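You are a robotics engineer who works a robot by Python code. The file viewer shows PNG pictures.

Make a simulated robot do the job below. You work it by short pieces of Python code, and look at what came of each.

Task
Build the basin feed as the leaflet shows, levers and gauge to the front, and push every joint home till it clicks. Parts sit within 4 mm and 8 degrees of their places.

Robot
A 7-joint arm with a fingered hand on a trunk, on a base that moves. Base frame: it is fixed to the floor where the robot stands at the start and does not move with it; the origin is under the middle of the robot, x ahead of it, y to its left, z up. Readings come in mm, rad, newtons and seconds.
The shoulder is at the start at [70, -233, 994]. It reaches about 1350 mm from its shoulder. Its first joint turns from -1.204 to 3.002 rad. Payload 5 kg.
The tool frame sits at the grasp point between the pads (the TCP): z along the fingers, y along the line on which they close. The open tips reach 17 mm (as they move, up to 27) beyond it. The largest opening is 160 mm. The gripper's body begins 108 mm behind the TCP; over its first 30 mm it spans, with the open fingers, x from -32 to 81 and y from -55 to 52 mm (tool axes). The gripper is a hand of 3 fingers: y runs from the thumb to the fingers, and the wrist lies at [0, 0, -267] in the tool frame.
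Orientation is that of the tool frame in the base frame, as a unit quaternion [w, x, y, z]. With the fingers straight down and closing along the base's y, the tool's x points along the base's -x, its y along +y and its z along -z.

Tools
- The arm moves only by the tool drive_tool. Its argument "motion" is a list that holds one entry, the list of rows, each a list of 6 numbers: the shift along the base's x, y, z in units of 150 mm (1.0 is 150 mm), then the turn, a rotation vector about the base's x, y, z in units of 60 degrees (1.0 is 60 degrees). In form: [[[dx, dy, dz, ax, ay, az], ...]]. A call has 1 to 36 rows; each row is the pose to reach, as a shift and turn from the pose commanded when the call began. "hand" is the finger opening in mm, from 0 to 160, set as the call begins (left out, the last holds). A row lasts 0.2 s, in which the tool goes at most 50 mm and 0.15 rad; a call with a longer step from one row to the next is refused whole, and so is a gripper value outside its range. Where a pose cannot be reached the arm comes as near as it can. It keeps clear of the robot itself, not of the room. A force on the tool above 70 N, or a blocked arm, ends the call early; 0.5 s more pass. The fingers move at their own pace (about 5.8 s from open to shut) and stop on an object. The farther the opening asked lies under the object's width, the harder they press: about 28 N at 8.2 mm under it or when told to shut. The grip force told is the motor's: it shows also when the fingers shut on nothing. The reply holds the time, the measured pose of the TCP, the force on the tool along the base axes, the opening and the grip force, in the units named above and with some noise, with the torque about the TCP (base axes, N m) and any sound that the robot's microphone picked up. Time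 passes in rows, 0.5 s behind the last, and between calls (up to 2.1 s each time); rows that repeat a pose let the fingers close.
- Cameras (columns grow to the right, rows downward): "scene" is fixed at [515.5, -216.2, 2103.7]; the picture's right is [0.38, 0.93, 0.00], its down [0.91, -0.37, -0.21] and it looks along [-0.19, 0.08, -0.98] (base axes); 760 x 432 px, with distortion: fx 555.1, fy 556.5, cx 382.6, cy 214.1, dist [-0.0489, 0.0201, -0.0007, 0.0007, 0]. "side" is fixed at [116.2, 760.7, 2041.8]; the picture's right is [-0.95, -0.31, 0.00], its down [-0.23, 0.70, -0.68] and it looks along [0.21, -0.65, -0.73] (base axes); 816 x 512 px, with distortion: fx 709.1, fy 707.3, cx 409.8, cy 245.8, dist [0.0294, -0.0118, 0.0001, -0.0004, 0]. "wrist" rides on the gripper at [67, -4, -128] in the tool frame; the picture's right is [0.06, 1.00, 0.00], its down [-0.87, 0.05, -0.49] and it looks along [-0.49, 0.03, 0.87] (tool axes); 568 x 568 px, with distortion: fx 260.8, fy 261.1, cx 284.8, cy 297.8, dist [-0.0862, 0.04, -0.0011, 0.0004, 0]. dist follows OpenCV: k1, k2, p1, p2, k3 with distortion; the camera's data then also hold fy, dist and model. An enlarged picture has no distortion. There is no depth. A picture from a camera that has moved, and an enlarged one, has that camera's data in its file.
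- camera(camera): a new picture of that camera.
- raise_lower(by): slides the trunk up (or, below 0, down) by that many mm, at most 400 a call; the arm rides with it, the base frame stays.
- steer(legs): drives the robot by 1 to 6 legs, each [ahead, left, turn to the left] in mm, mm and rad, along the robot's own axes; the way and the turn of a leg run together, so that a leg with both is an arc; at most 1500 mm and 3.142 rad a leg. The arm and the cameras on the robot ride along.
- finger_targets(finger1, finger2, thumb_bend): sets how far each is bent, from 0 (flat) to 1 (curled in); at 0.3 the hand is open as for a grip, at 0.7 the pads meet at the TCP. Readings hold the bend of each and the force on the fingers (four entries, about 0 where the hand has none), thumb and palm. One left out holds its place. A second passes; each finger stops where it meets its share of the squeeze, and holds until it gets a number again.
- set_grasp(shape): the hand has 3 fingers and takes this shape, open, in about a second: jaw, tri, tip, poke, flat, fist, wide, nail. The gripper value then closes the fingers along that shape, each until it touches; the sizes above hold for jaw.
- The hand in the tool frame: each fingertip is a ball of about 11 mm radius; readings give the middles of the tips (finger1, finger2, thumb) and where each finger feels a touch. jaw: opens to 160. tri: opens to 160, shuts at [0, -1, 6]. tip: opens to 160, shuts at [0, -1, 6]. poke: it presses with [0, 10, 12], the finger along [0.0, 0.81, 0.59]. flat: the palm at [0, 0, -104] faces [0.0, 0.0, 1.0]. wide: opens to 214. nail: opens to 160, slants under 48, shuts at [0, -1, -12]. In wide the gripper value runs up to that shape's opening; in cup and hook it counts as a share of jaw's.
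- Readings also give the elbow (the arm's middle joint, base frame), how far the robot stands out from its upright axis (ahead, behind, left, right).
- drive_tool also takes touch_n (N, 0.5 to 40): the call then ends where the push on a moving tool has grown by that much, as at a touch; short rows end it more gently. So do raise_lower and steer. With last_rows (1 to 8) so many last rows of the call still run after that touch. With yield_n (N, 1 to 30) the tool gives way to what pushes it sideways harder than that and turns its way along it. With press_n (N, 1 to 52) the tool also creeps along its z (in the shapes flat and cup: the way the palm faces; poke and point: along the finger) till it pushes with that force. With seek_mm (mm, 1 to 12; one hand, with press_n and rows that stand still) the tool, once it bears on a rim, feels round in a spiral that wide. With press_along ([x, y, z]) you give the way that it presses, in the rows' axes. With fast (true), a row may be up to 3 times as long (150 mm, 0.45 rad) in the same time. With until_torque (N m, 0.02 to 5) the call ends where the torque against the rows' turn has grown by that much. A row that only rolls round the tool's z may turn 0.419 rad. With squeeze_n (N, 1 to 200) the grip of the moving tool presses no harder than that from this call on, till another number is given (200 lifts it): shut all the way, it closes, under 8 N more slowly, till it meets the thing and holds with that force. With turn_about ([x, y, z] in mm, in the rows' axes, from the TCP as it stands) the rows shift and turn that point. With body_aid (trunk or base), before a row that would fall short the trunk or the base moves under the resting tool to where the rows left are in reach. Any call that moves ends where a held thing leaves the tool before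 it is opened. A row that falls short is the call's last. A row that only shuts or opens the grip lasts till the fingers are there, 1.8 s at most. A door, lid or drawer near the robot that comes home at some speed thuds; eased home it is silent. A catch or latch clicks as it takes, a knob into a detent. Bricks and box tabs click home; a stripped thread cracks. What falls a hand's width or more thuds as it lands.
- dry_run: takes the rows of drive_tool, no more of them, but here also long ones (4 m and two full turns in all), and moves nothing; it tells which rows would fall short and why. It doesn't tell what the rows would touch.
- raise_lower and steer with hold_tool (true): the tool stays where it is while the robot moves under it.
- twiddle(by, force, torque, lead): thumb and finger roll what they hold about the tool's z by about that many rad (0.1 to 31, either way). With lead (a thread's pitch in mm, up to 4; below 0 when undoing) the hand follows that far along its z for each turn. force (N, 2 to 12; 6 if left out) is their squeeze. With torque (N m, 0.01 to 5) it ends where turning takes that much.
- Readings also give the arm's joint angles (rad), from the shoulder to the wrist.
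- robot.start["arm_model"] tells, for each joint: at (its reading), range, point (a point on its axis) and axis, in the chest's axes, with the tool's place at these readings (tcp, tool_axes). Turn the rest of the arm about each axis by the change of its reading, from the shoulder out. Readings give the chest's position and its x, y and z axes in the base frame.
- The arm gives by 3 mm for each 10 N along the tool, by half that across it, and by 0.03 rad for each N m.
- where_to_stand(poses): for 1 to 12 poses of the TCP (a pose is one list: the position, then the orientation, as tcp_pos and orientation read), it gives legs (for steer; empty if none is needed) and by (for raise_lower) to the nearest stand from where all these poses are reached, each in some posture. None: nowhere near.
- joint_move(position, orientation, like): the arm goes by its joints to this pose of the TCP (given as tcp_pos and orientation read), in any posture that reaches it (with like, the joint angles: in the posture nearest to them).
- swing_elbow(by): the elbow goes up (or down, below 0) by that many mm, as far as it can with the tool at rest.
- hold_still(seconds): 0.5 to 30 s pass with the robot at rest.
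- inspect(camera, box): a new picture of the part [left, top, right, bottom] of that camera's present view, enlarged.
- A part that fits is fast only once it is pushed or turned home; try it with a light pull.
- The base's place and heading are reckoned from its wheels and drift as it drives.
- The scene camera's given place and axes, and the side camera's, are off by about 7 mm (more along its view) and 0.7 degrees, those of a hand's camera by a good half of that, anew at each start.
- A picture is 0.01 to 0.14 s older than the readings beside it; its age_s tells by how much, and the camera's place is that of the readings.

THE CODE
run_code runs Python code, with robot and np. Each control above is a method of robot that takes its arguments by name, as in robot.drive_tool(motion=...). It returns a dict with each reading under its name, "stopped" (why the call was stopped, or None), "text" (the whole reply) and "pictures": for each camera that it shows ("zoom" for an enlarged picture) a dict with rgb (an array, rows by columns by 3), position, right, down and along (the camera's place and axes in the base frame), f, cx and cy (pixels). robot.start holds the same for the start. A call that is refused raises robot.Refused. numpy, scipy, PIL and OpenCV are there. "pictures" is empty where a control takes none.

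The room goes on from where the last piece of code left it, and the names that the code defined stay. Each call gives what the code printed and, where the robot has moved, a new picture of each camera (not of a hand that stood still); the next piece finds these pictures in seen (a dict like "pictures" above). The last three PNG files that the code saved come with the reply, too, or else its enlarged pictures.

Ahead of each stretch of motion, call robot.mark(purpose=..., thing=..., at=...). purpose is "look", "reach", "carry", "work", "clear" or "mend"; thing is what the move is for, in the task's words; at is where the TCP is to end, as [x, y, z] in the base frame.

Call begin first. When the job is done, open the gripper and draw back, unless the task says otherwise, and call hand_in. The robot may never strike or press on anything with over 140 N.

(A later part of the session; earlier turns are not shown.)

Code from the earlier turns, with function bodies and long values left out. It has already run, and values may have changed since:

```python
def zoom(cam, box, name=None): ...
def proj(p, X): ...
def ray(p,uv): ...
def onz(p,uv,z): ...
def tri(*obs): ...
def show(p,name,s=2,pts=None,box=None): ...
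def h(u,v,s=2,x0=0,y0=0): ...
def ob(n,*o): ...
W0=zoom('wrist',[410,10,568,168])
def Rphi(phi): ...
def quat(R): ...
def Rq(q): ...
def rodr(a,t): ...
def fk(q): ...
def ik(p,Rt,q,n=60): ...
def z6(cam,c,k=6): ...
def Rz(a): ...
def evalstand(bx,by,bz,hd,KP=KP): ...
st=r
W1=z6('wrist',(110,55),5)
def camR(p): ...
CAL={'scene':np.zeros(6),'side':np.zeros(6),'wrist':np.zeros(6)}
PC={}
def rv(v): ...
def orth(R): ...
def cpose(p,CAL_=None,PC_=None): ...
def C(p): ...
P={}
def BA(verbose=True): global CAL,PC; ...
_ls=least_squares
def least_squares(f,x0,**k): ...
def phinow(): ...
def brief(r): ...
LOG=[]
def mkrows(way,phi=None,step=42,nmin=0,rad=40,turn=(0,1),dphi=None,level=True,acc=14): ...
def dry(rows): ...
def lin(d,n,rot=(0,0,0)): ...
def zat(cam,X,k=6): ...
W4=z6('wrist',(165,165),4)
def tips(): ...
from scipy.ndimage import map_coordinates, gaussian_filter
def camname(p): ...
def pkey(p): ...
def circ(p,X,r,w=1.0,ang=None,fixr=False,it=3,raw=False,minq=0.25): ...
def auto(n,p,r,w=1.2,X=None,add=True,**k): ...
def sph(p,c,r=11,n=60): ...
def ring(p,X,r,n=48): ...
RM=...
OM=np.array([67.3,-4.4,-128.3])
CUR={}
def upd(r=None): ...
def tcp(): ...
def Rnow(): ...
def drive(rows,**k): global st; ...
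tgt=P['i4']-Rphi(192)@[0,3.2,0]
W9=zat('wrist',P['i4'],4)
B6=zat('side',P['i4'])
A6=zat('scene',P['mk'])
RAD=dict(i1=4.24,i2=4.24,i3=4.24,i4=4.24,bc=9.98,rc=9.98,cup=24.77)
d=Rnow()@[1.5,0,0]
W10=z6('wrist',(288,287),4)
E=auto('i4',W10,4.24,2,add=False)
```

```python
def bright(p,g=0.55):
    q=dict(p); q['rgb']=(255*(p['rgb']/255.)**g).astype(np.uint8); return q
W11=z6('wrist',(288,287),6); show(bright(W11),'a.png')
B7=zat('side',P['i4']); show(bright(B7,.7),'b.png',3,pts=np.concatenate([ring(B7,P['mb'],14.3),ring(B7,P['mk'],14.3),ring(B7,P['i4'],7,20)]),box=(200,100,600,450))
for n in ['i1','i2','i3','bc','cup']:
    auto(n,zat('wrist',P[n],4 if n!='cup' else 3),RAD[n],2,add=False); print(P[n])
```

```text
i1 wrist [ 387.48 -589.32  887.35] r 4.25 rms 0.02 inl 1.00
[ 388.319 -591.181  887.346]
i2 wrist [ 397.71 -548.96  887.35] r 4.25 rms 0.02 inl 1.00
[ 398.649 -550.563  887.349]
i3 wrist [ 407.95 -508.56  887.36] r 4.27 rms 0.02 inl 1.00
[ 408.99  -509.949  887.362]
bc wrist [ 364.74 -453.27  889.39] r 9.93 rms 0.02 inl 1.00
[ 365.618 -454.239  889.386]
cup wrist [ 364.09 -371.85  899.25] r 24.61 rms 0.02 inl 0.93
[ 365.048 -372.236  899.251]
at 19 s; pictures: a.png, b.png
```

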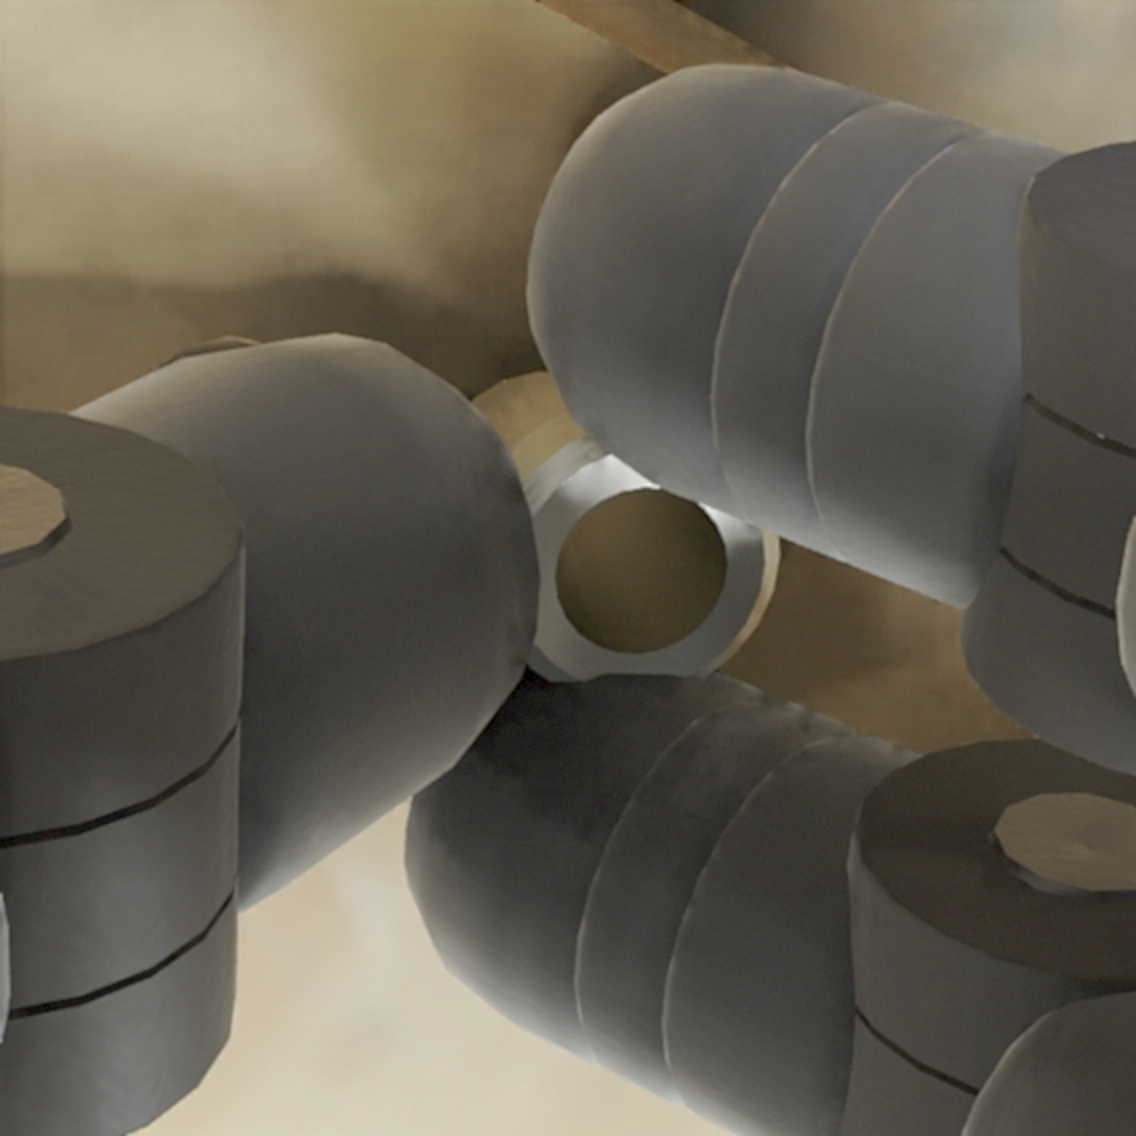

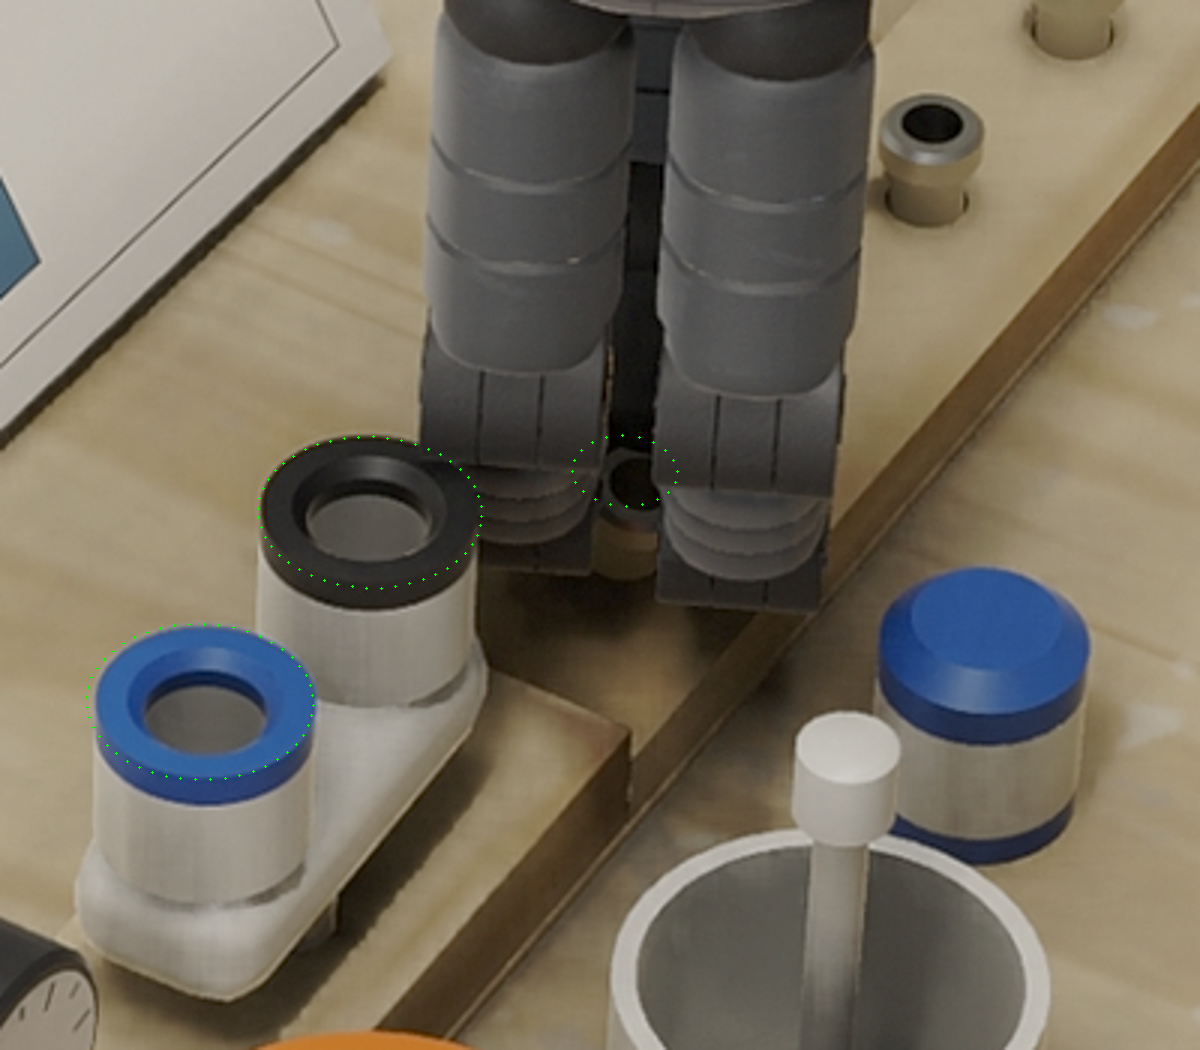

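```python
tgt=P['i3']-Rphi(192)@[0,2,0]; tgt[2]=965
robot.mark(purpose='mend',thing='first insert',at=tgt.round().tolist())
d0=np.array([1,-2,0.])
rows=lin(d0,1)*3+mkrows([tcp()+d0+[0,0,45],tgt],phi=192,step=25,acc=8,rad=20)
for r_ in rows[3:5]: r_[:2]=d0[:2]/150
drive(rows,hand=14)
r=robot.set_grasp(shape='tri'); st=r; brief(r)
```

```text
t 21.5 tcp [411.1, -513.9, 966.1] phi 191.8 tilt [-0.  2.] F [0.0, -0.5, 0.2] T [0.0, 0.03, 0.0] w 15.0 g 0.2 stop None
   tips [[15.0, 18.6, 6.5], [-15.1, 18.8, 7.0], [0.0, -19.0, 4.6]] ff [0.0, 0.0, 0.1, 0.1, 0.0, 0.0] q [-0.082, 1.871, -0.787, 0.963, -0.948, 0.716, -0.375]
    joints allow a turn about the tool's z of : [3.665, -4.189]
   cam-tcp [ 410.11 -513.92  964.62] phi 191.77 tilt [0.2 0.3]
t 22.4 tcp [411.0, -513.9, 966.2] phi 191.8 tilt [-2.  2.] F [-0.2, -0.1, -0.1] T [0.02, 0.0, -0.02] w 160.0 g 0.1 stop None
   tips [[14.9, 89.1, 6.4], [-14.7, 88.9, 7.1], [-0.2, -89.5, 6.6]] ff [0.1, 0.0, 0.0, 0.0, 0.0, 0.0] q [-0.082, 1.871, -0.789, 0.965, -0.948, 0.714, -0.375]
at 22 s; pictures: scene, wrist, side
```

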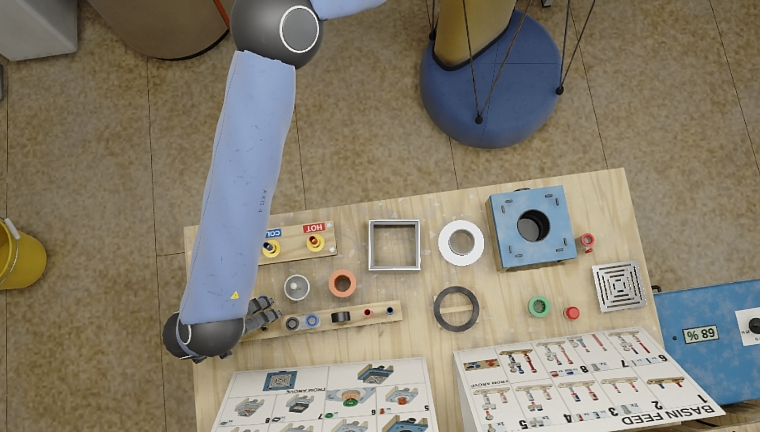

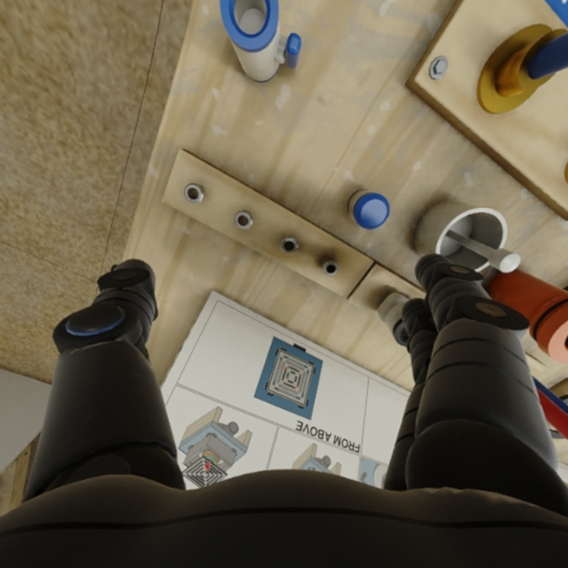

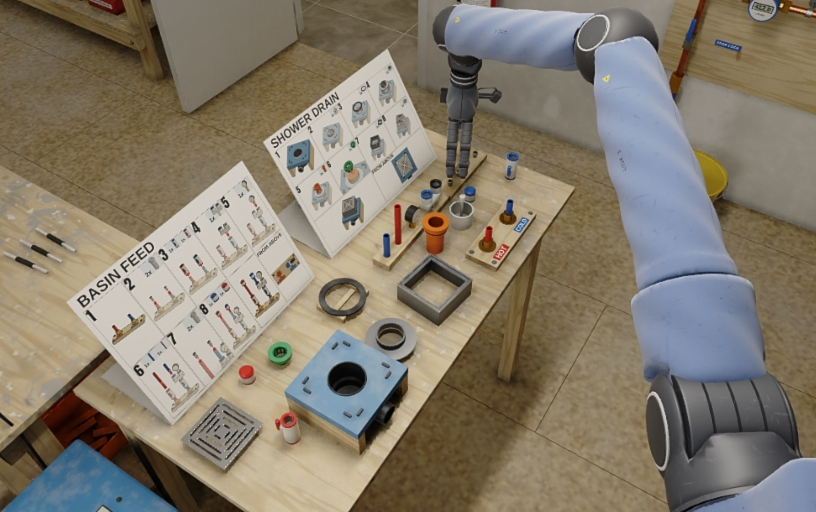

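```python
upd(); print(tcp(),CUR['pic']['position'])
RAD.update(bv=9.9,rv=9.9,mk=9.88,mb=9.88)
for n in ['i1','i2','i3','bc','cup']:
    auto(n,zat('wrist',P[n],4 if n!='cup' else 3),RAD[n],2); print(P[n])
auto('i4',zat('wrist',P['i4'],4),4.24,3,add=False); print(P['i4'])
W12=zat('wrist',P['bv'],4); show(W12,'a.png')
tgt=P['i3']-Rphi(192)@[0,2,0]; tgt[2]=925
robot.mark(purpose='reach',thing='first insert',at=tgt.round().tolist())
drive(mkrows([tgt],phi=192,nmin=24),hand=18)
W13=z6('wrist',(288,280),4); show(bright(W13),'b.png')
```

```text
[ 409.969 -513.96   964.677] [ 345.  -531.9 1093. ]
i1 wrist [ 386.38 -591.48  887.35] r 4.24 rms 0.02 inl 1.00
[ 388.319 -591.181  887.346]
i2 wrist [ 396.66 -551.02  887.35] r 4.24 rms 0.02 inl 1.00
[ 398.649 -550.563  887.349]
i3 wrist [ 407.99 -510.44  887.36] r 5.20 rms 0.09 inl 0.47
[ 408.99  -509.949  887.362]
bc wrist [ 364.89 -454.73  889.39] r 11.14 rms 0.09 inl 0.38
[ 365.618 -454.239  889.386]
cup wrist [ 363.06 -373.63  899.25] r 24.61 rms 0.04 inl 0.65
[ 365.048 -372.236  899.251]
i4 wrist [ 417.27 -470.57  887.37] r 4.17 rms 0.02 inl 1.00
[ 419.334 -469.346  887.372]
t 29.7 tcp [407.7, -511.8, 925.9] phi 192.2 tilt [-2.  4.] F [0.3, -0.3, 0.3] T [-0.01, -0.03, -0.02] w 17.1 g 0.0 stop None
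   tips [[14.8, 19.7, 6.4], [-15.9, 20.6, 5.9], [0.0, -20.8, 5.6]] ff [0.0, 0.0, 0.0, 0.1, 0.0, 0.0] q [-0.098, 1.829, -0.78, 0.96, -0.92, 0.684, -0.368]
    joints allow a turn about the tool's z of : [3.665, -4.189]
   cam-tcp [ 408.53 -512.14  924.52] phi 192.31 tilt [-1.5  0.9]
at 30 s; pictures: scene, wrist, side, a.png, b.png
```

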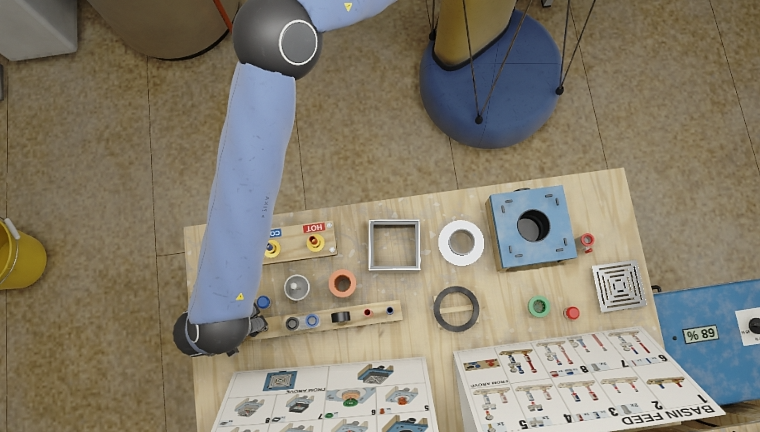

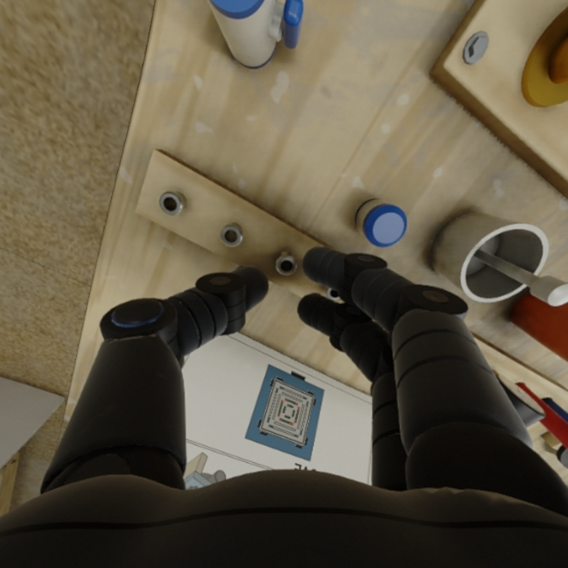

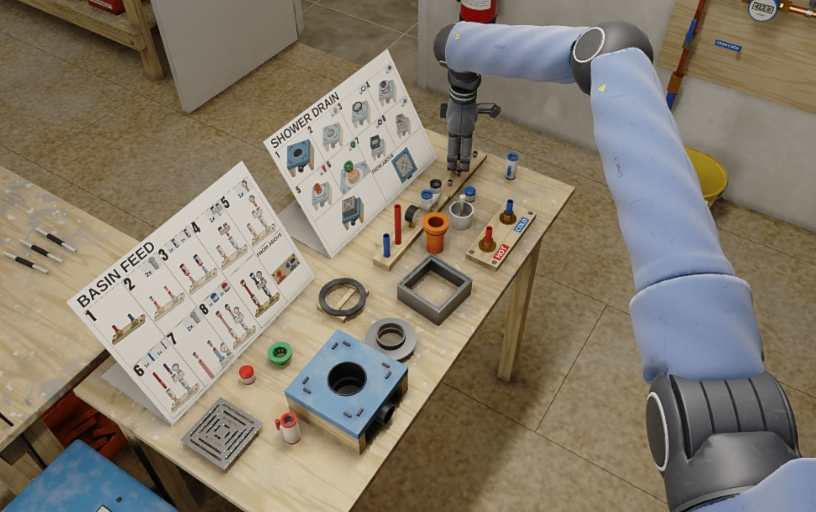

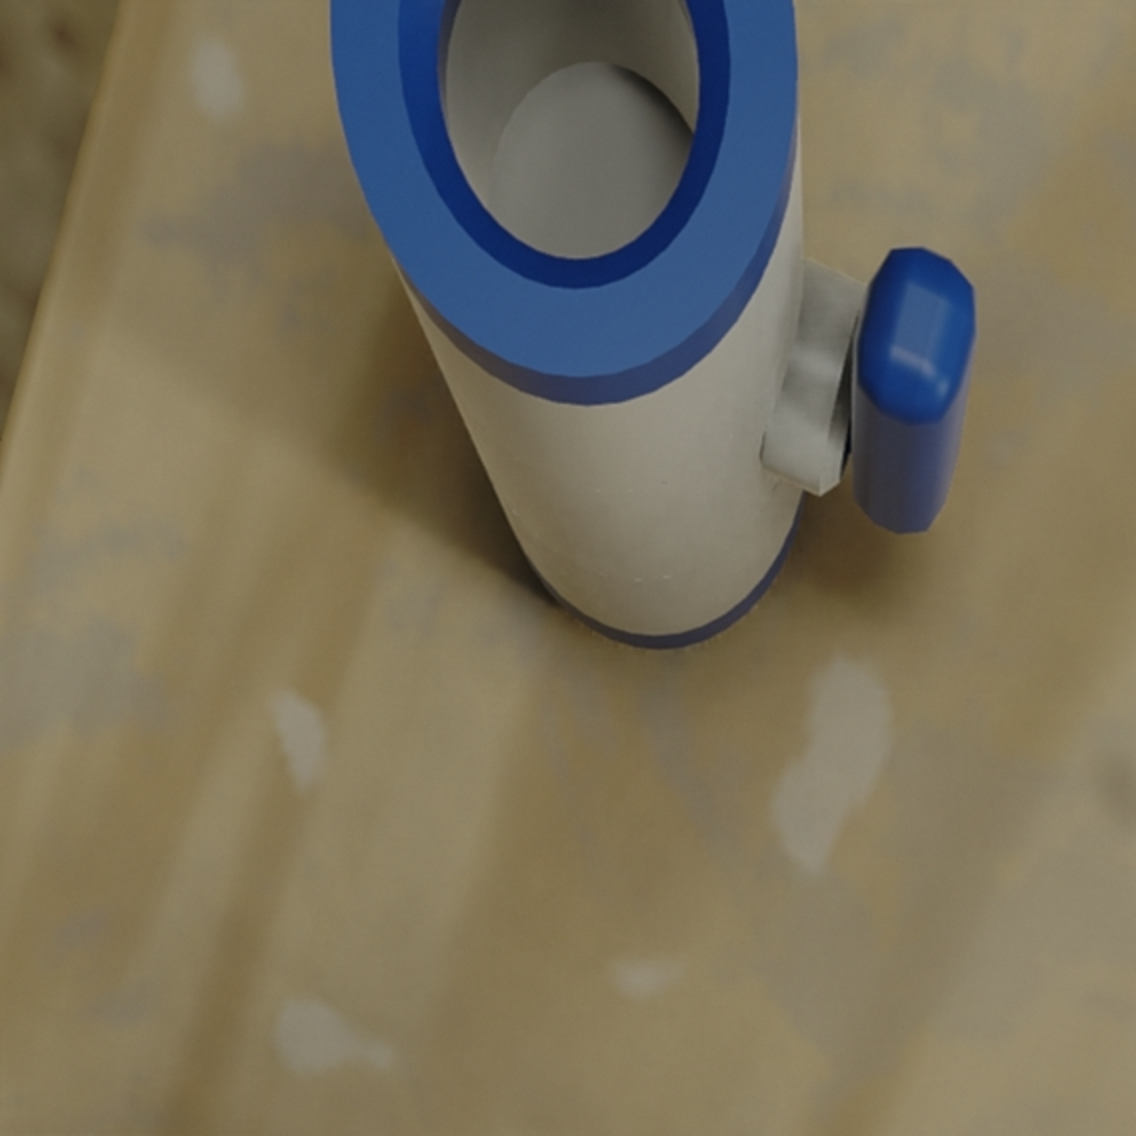

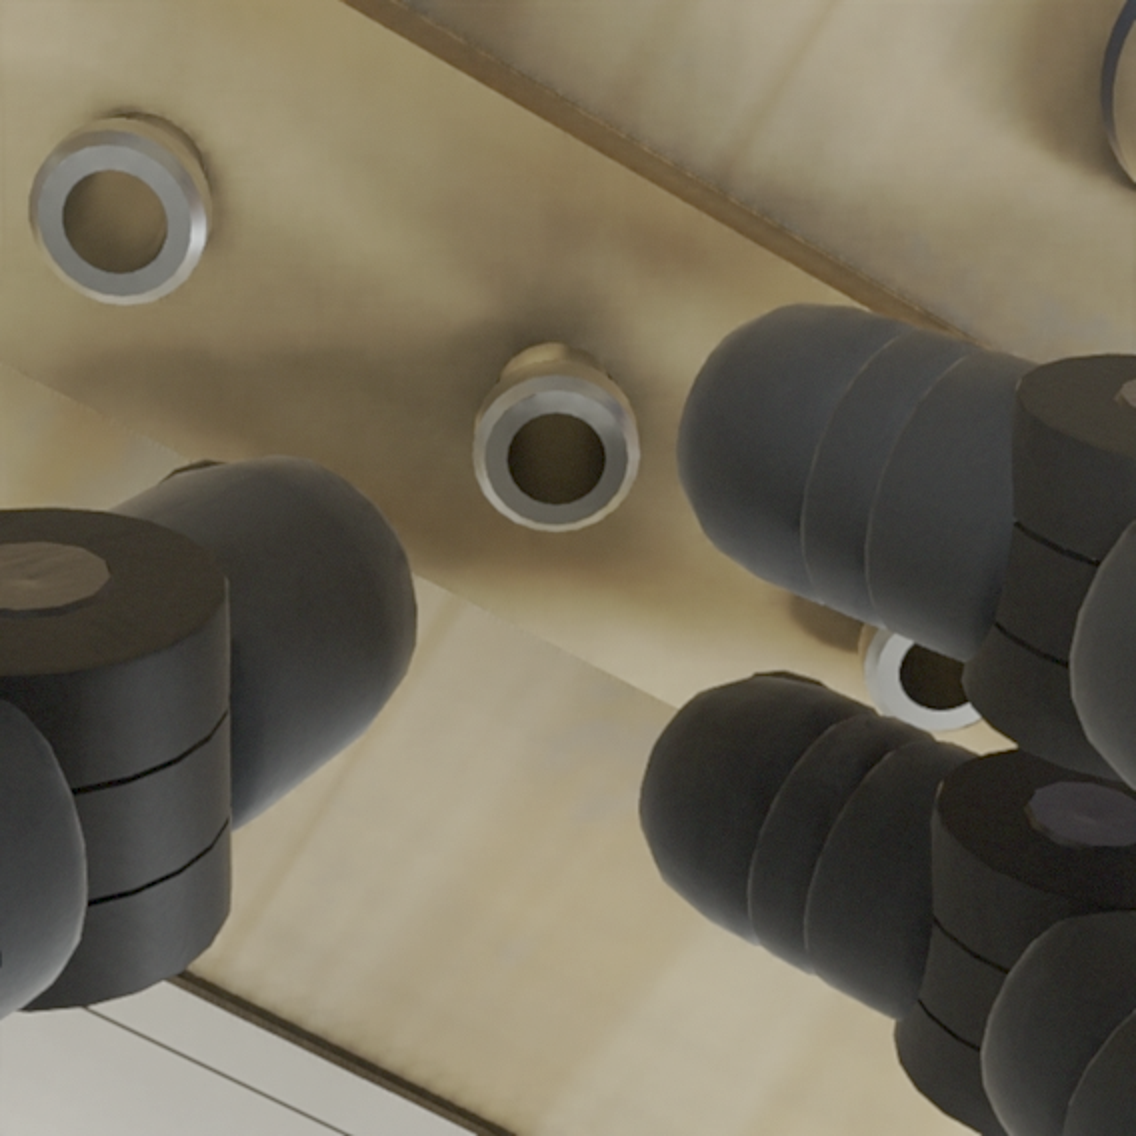

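```python
def toolpose(p):
    """tool pose (map frame) that belongs to a wrist picture"""
    cpose(p); R=p['_R']@RM.T; o=p['position'].copy(); t=o-R@OM
    oc,Rc=cpose(p); Rn=Rc@rv(CAL['wrist'][3:]).T; on=oc-Rn@CAL['wrist'][:3]
    Rt=Rn@RM.T; return on-Rt@OM,Rt
def findc(p,X,r,rng=4,step=.4):
    """coarse search for a level circle of radius r"""
    q=C(p); im=np.sqrt(p['rgb'].astype(float)); im=gaussian_filter(im,(1,1,0)); a=np.radians(np.arange(0,360,10)); U=np.stack([np.cos(a),np.sin(a),0*a],1)
    g=np.arange(-rng,rng+.01,step); D=np.array([[x,y,0] for x in g for y in g]); v=[]
    for rr in (r-.35,r+.35):
        uv=proj(q,(X+D[:,None,:]+U[None]*rr).reshape(-1,3)); v.append(np.stack([map_coordinates(im[...,c],[uv[:,1],uv[:,0]],order=1,mode='nearest') for c in range(3)],1))
    sc=np.sqrt(np.linalg.norm(v[1]-v[0],axis=1)).reshape(len(D),-1).mean(1); return X+D[sc.argmax()]
def loc(names,add=False,quiet=False):
    upd(); raw=tcp(); obs=[]; pw=CUR['pic']; cpose(pw); k=pw['_k']
    for n in names:
        uv=proj(C(pw),P[n])[0]
        if not(8<uv[0]<560 and 8<uv[1]<470): continue
        p=zat('wrist',P[n],4 if RAD[n]<12 else 2.5); X=findc(p,P[n],RAD[n]); X,rr,rms,sh,E=circ(p,X,RAD[n],.7)
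        if sh>.5 and abs(rr-RAD[n])<.12+.015*RAD[n]: obs.append((n,p,proj(C(p),X)[0]))
        else: print('  skip',n,rr,sh)
    def f(x):
        r=[x/np.array([1.5,1.5,1.5,.003,.003,.003])]
        for n,p,uv in obs:
            o,R=cpose(p,None,{p['_k']:x}); d=(P[n]-o)@R; r.append((np.array([p['f']*d[0]/d[2]+p['cx'],p['f']*d[1]/d[2]+p['cy']])-uv)*d[2]/p['f']/.07)
        return np.concatenate(r)
    s=_ls(f,np.zeros(6),x_scale=[1,1,1,.001,.001,.001]); PC[k]=s.x
    for n,p,uv in obs:
        PC[p['_k']]=s.x
        if add: ob(n,(p,tuple(uv)))
    CUR['p'],CUR['R']=toolpose(pw)
    print('loc',[o[0] for o in obs],'res %.2f'%(np.abs(f(s.x)[6:]).max()*.07 if obs else -1),'true',tcp().round(2),'minus raw',(tcp()-raw).round(2),'phi %.2f'%phinow(),'tilt',(Rnow()[:2,2]*1000).round(1))
def totool(X,p=None):
    t,R=toolpose(p) if p is not None else (tcp(),Rnow()); return (np.array(X)-t)@R
# the earlier grip
t,R=toolpose(W11)
for zt in (7,9,11):
    X=onz(C(W11),h(641,570),t[2]-zt); X,rr,rms,sh,E=circ(W11,X,4.24,.8); print(zt,totool(X,W11),rr,rms,sh)
print('touch pose',toolpose(W9)[0],P['r1'],P['i3'])
loc(['i1','i2','i3','bc','cup'],add=True); print(totool(P['i3']))
# sphere fits on the tip ends
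def sphfit(p,c,r,a0,a1):
    q=C(p); o=q['position']; im=gaussian_filter(np.sqrt(p['rgb'].astype(float)),(.7,.7,0))
    d=c-o; L=np.linalg.norm(d); d/=L; e1=q['right']-d*(d@q['right']); e1/=np.linalg.norm(e1); e2=np.cross(d,e1)
    a=np.radians(np.linspace(a0,a1,60)); x=np.array([0,0,r])
    for w in (2.5,1.2,.6):
        s=np.linspace(-w,w,61); xy=x[:2]+np.stack([np.cos(a),np.sin(a)],1)[:,None]*(x[2]+s)[None,:,None]
        uv=proj(q,(c+xy[...,:1]*e1+xy[...,1:]*e2).reshape(-1,3)); v=np.stack([map_coordinates(im[...,k],[uv[:,1],uv[:,0]],order=1) for k in range(3)],1).reshape(60,61,3)
        g=gaussian_filter(np.linalg.norm(np.gradient(v,axis=1),axis=2),(0,1)); E=xy[np.arange(60),g.argmax(1)]
        x=_ls(lambda x:np.linalg.norm(E-x[:2],axis=1)-x[2],x,loss='cauchy',f_scale=.15).x
    return c+x[0]*e1+x[1]*e2,x[2],proj(q,c+E[:,:1]*e1+E[:,1:]*e2)
EE=[]
for c,(a0,a1) in zip(tips()-[0,0,2.9]+Rnow()@[-1.4,0,0],((120,280),(125,270),(-105,45))):
    c2,r2,E=sphfit(W13,c,10.5,a0,a1); print(totool(c2,W13),r2); EE.append(E)
print(st['fingertips'])
show(bright(W13),'a.png',pts=np.concatenate(EE))
```

```text
7 [0.012 5.599 6.995] 4.268158181307015 0.12426276424296731 0.8083333333333333
9 [-0.978  5.76   8.997] 4.329566039229353 0.12622162721289437 0.8333333333333334
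11 [-1.979  5.906 10.999] 4.3944230168769 0.12221009278367802 0.7833333333333333
touch pose [ 420.068 -473.175  895.071] [ 361.223 -608.834  873.042] [ 408.99  -509.949  887.362]
loc ['i1', 'i2', 'i3', 'bc', 'cup'] res 0.02 true [ 409.57 -511.45  926.04] minus raw [1.04 0.68 1.51] phi 192.18 tilt [-1.5  1.8]
[ 0.211  1.512 38.677]
[14.054 19.231  9.641] 10.18704460348713
[-16.188  19.089   9.767] 10.172083235026397
[ -1.119 -20.367   8.696] 11.266383427348003
[[14.8, 19.7, 6.4], [-15.9, 20.6, 5.9], [0.0, -20.8, 5.6]]
at 30 s; pictures: a.png
```

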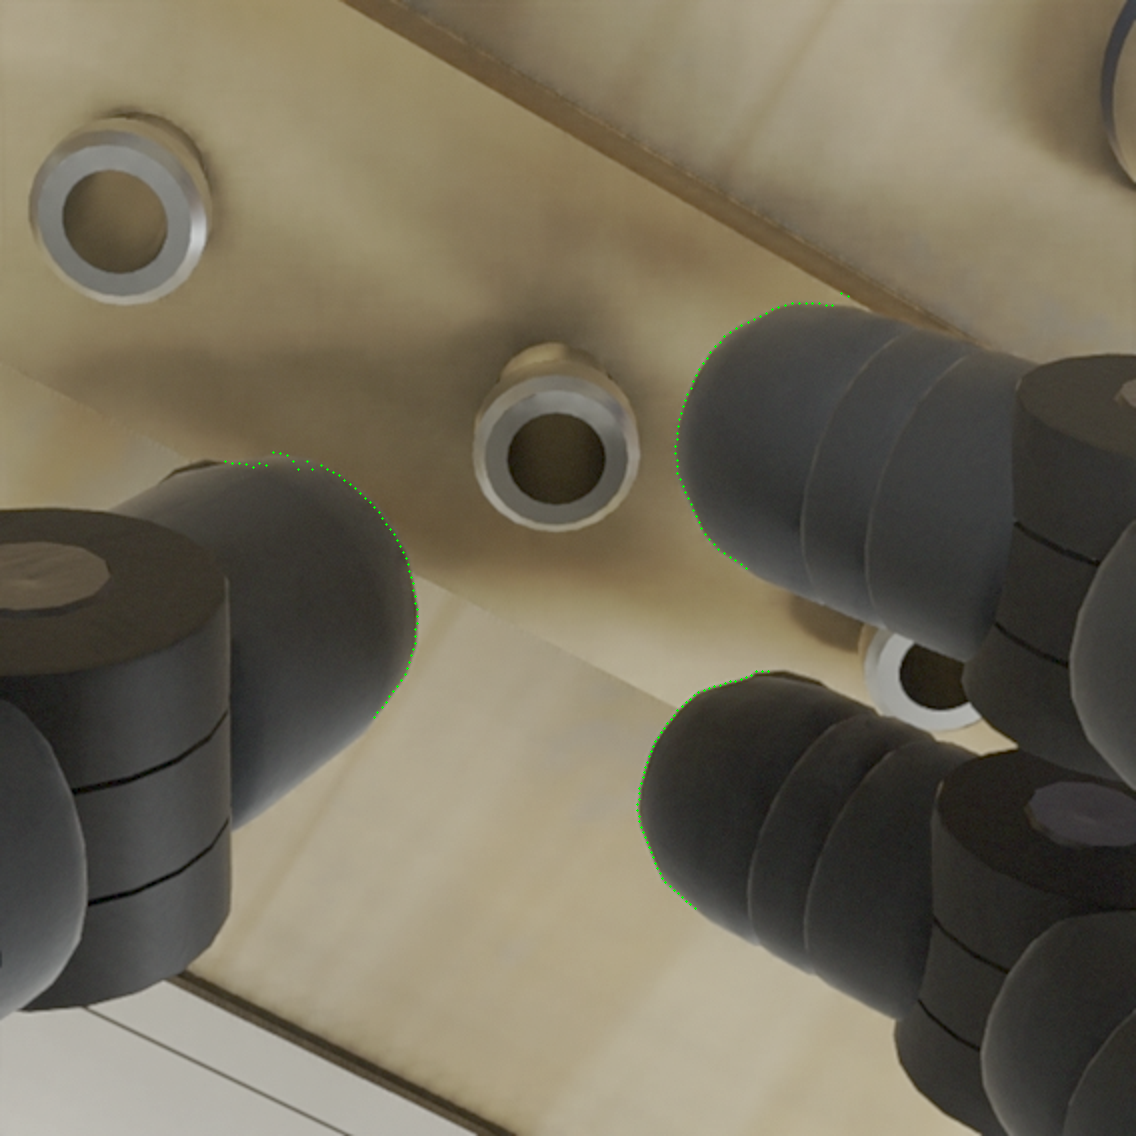

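```python
GI=np.array([-0.9,5.0,0])
tgt=P['i3']-Rphi(192)@GI; tgt[2]=897.5
robot.mark(purpose='reach',thing='first insert',at=tgt.round().tolist())
drive(mkrows([tgt+[0,0,14],tgt],phi=192,step=6,acc=4,rad=8,turn=(0,.5)),hand=11,touch_n=3)
loc(['i1','i2','i3','bc','cup'],add=True); print(tgt,totool(P['i3']))
W14=z6('wrist',(288,287),5); show(bright(W14),'b.png')
```

```text
t 31.5 tcp [407.6, -515.8, 896.6] phi 192.2 tilt [-2.  4.] F [-0.1, 0.1, 0.3] T [0.01, 0.01, 0.0] w 12.1 g 0.2 stop None
   tips [[14.9, 16.0, 6.0], [-14.4, 15.4, 6.0], [0.3, -17.1, 3.7]] ff [0.0, 0.0, 0.0, 0.0, 0.0, 0.1] q [-0.15, 1.791, -0.738, 0.929, -0.904, 0.675, -0.374]
    joints allow a turn about the tool's z of : [3.665, -4.014]
   cam-tcp [ 409.41 -515.69  896.28] phi 192.27 tilt [-4.   2.4]
loc ['i1', 'i2', 'i3', 'bc', 'cup'] res 0.05 true [ 409.31 -515.05  897.9 ] minus raw [-0.1   0.65  1.62] phi 192.20 tilt [-3.6  2.5]
[ 409.149 -515.027  897.5  ] [-0.792  5.017 10.554]
at 32 s; pictures: scene, wrist, side, b.png
```

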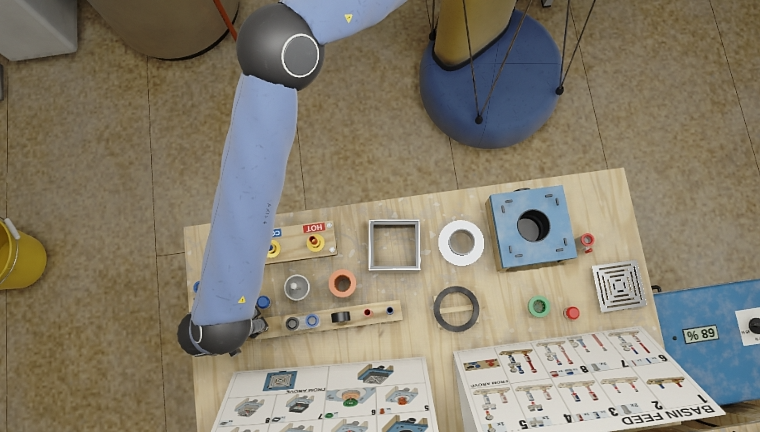

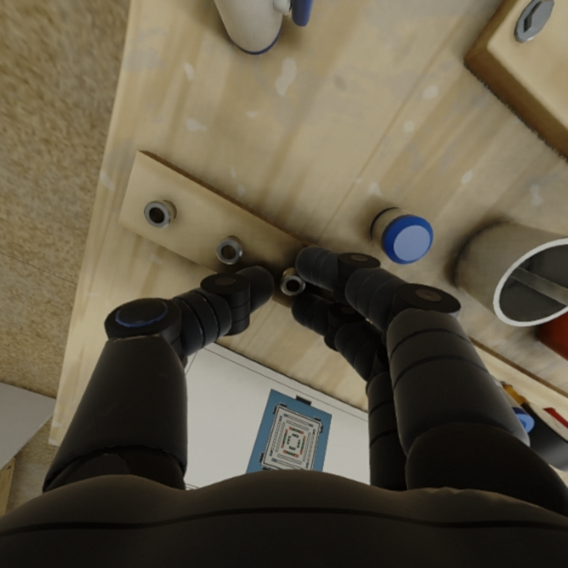

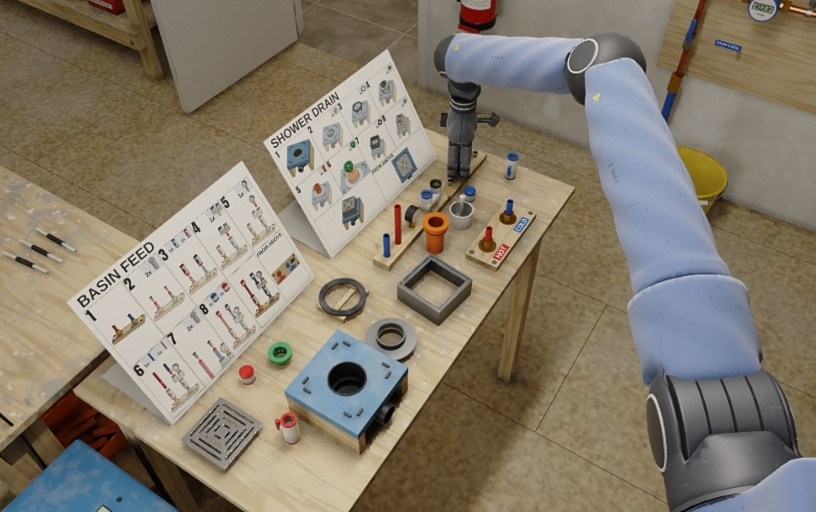

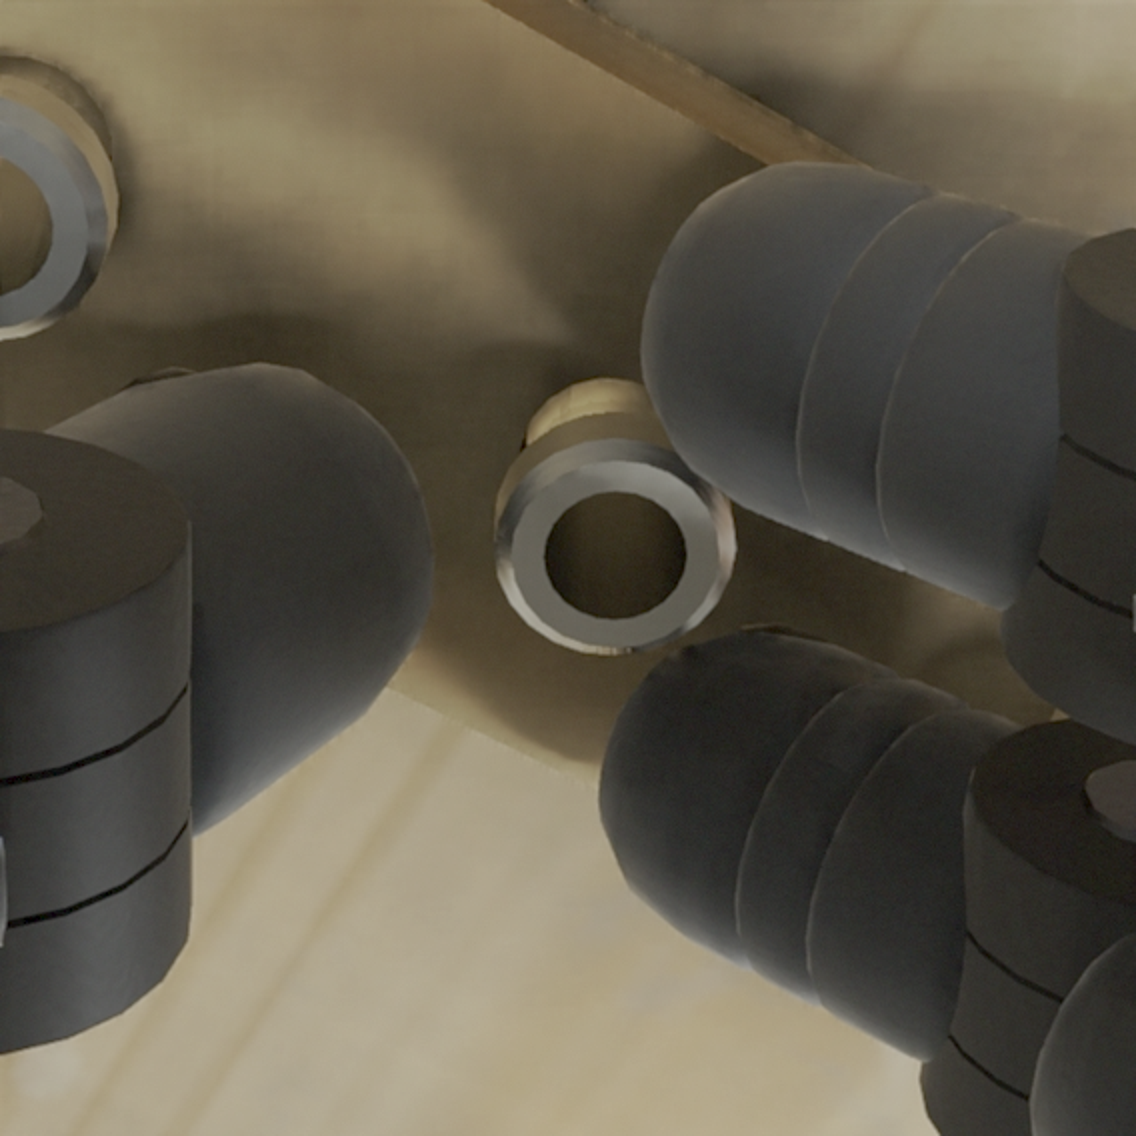

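```python
drive(lin([-0.1,0,-4.3],2))
loc(['i1','i2','i3','bc']); print(totool(P['i3']))
if np.linalg.norm(totool(P['i3'])[:2]-GI[:2])<.9:
    drive(lin([0,0,-0.7],2),hand=1.0,squeeze_n=12)
    loc(['i1','i2','bc']); print(totool(P['i3']))
W15=z6('wrist',(288,287),6); show(bright(W15),'b.png',pts=ring(W15,P['i3'],4.24))
```

```text
t 32.2 tcp [409.6, -516.5, 894.4] phi 192.2 tilt [-2.  4.] F [1.1, -0.2, 2.0] T [-0.01, -0.02, 0.0] w 12.4 g 0.2 stop None
   tips [[14.9, 16.0, 6.0], [-14.4, 15.4, 6.0], [0.3, -17.1, 3.7]] ff [0.0, 0.5, 0.0, 0.0, 1.1, 0.1] q [-0.166, 1.785, -0.724, 0.922, -0.904, 0.675, -0.375]
    touch : [None, [-16.3, 13.7, 18.6], [-0.9, -18.9, 17.7]]
    joints allow a turn about the tool's z of : [3.665, -4.014]
   cam-tcp [ 409.01 -516.23  894.15] phi 192.26 tilt [-0.1  2.9]
loc ['i1', 'i2', 'i3', 'bc'] res 0.06 true [ 409.85 -515.86  894.96] minus raw [0.84 0.37 0.81] phi 192.19 tilt [-1.   2.5]
[-0.408  5.939  7.612]
at 32 s; pictures: scene, wrist, side, b.png
```

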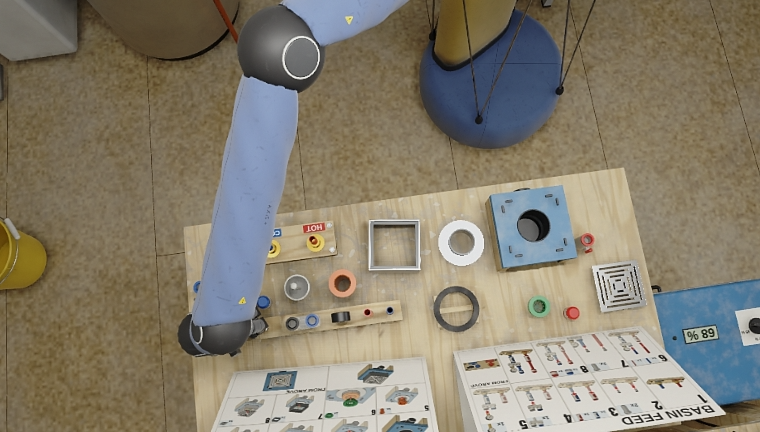

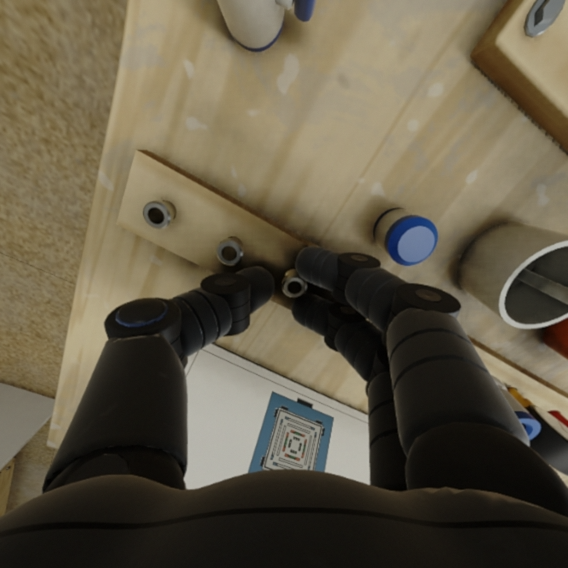

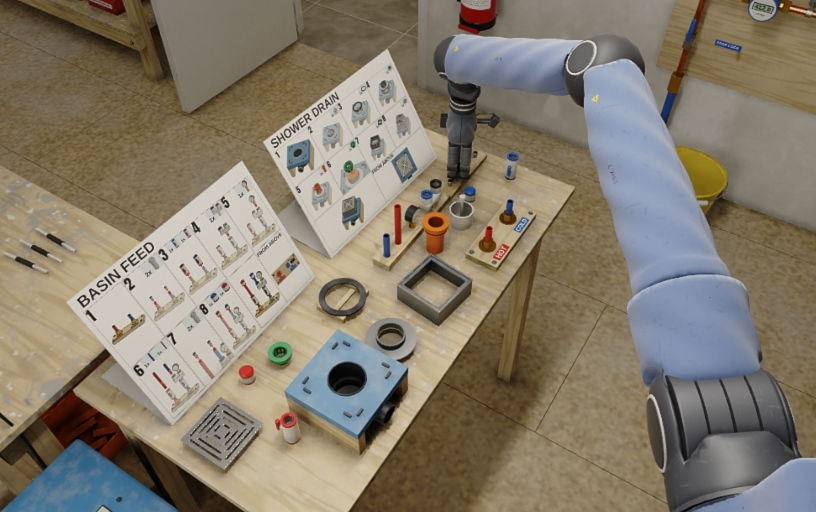

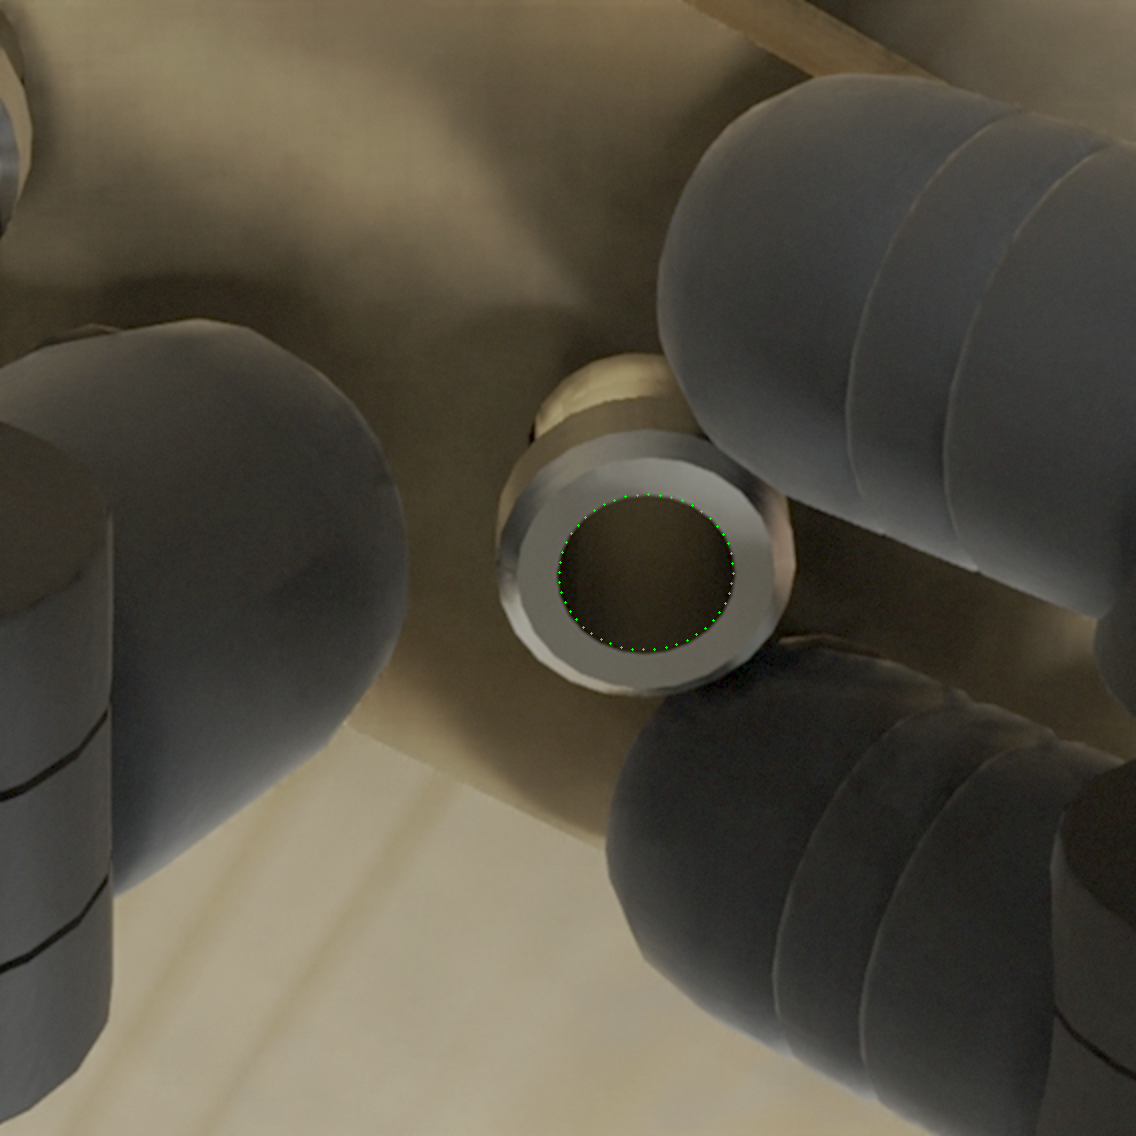

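```python
drive(lin(Rnow()@[0.1,0.8,0.6],1)*3,hand=1.0,squeeze_n=12)
loc(['i1','i2','bc']); print(totool(P['i3']))
W15=z6('wrist',(288,287),6); show(bright(W15),'b.png',pts=ring(W15,P['i3'],4.24))
```

```text
t 33.2 tcp [409.1, -515.7, 894.1] phi 192.2 tilt [-2.  4.] F [-0.2, 1.1, 4.4] T [0.0, 0.06, -0.01] w 3.0 g 11.8 stop None
   tips [[15.3, 10.3, 6.2], [-14.7, 8.0, 5.5], [-0.1, -12.1, 3.5]] ff [9.3, 2.8, 0.0, 0.1, 5.4, 0.0] q [-0.164, 1.785, -0.724, 0.923, -0.904, 0.674, -0.374]
    mean force : [-0.41, -0.25, 4.18]
    touch : [[10.4, 7.2, 11.1], [-6.5, 7.5, 5.4], [0.0, -1.9, 4.9]]
    joints allow a turn about the tool's z of : [3.665, -4.014]
   cam-tcp [ 409.39 -514.64  893.23] phi 192.25 tilt [-1.9  2.9]
loc ['i1', 'i2', 'bc'] res 0.01 true [ 409.5  -515.23  894.56] minus raw [ 0.11 -0.59  1.33] phi 192.16 tilt [-1.9  2.9]
[-0.623  5.245  7.216]
at 33 s; pictures: scene, wrist, side, b.png
```

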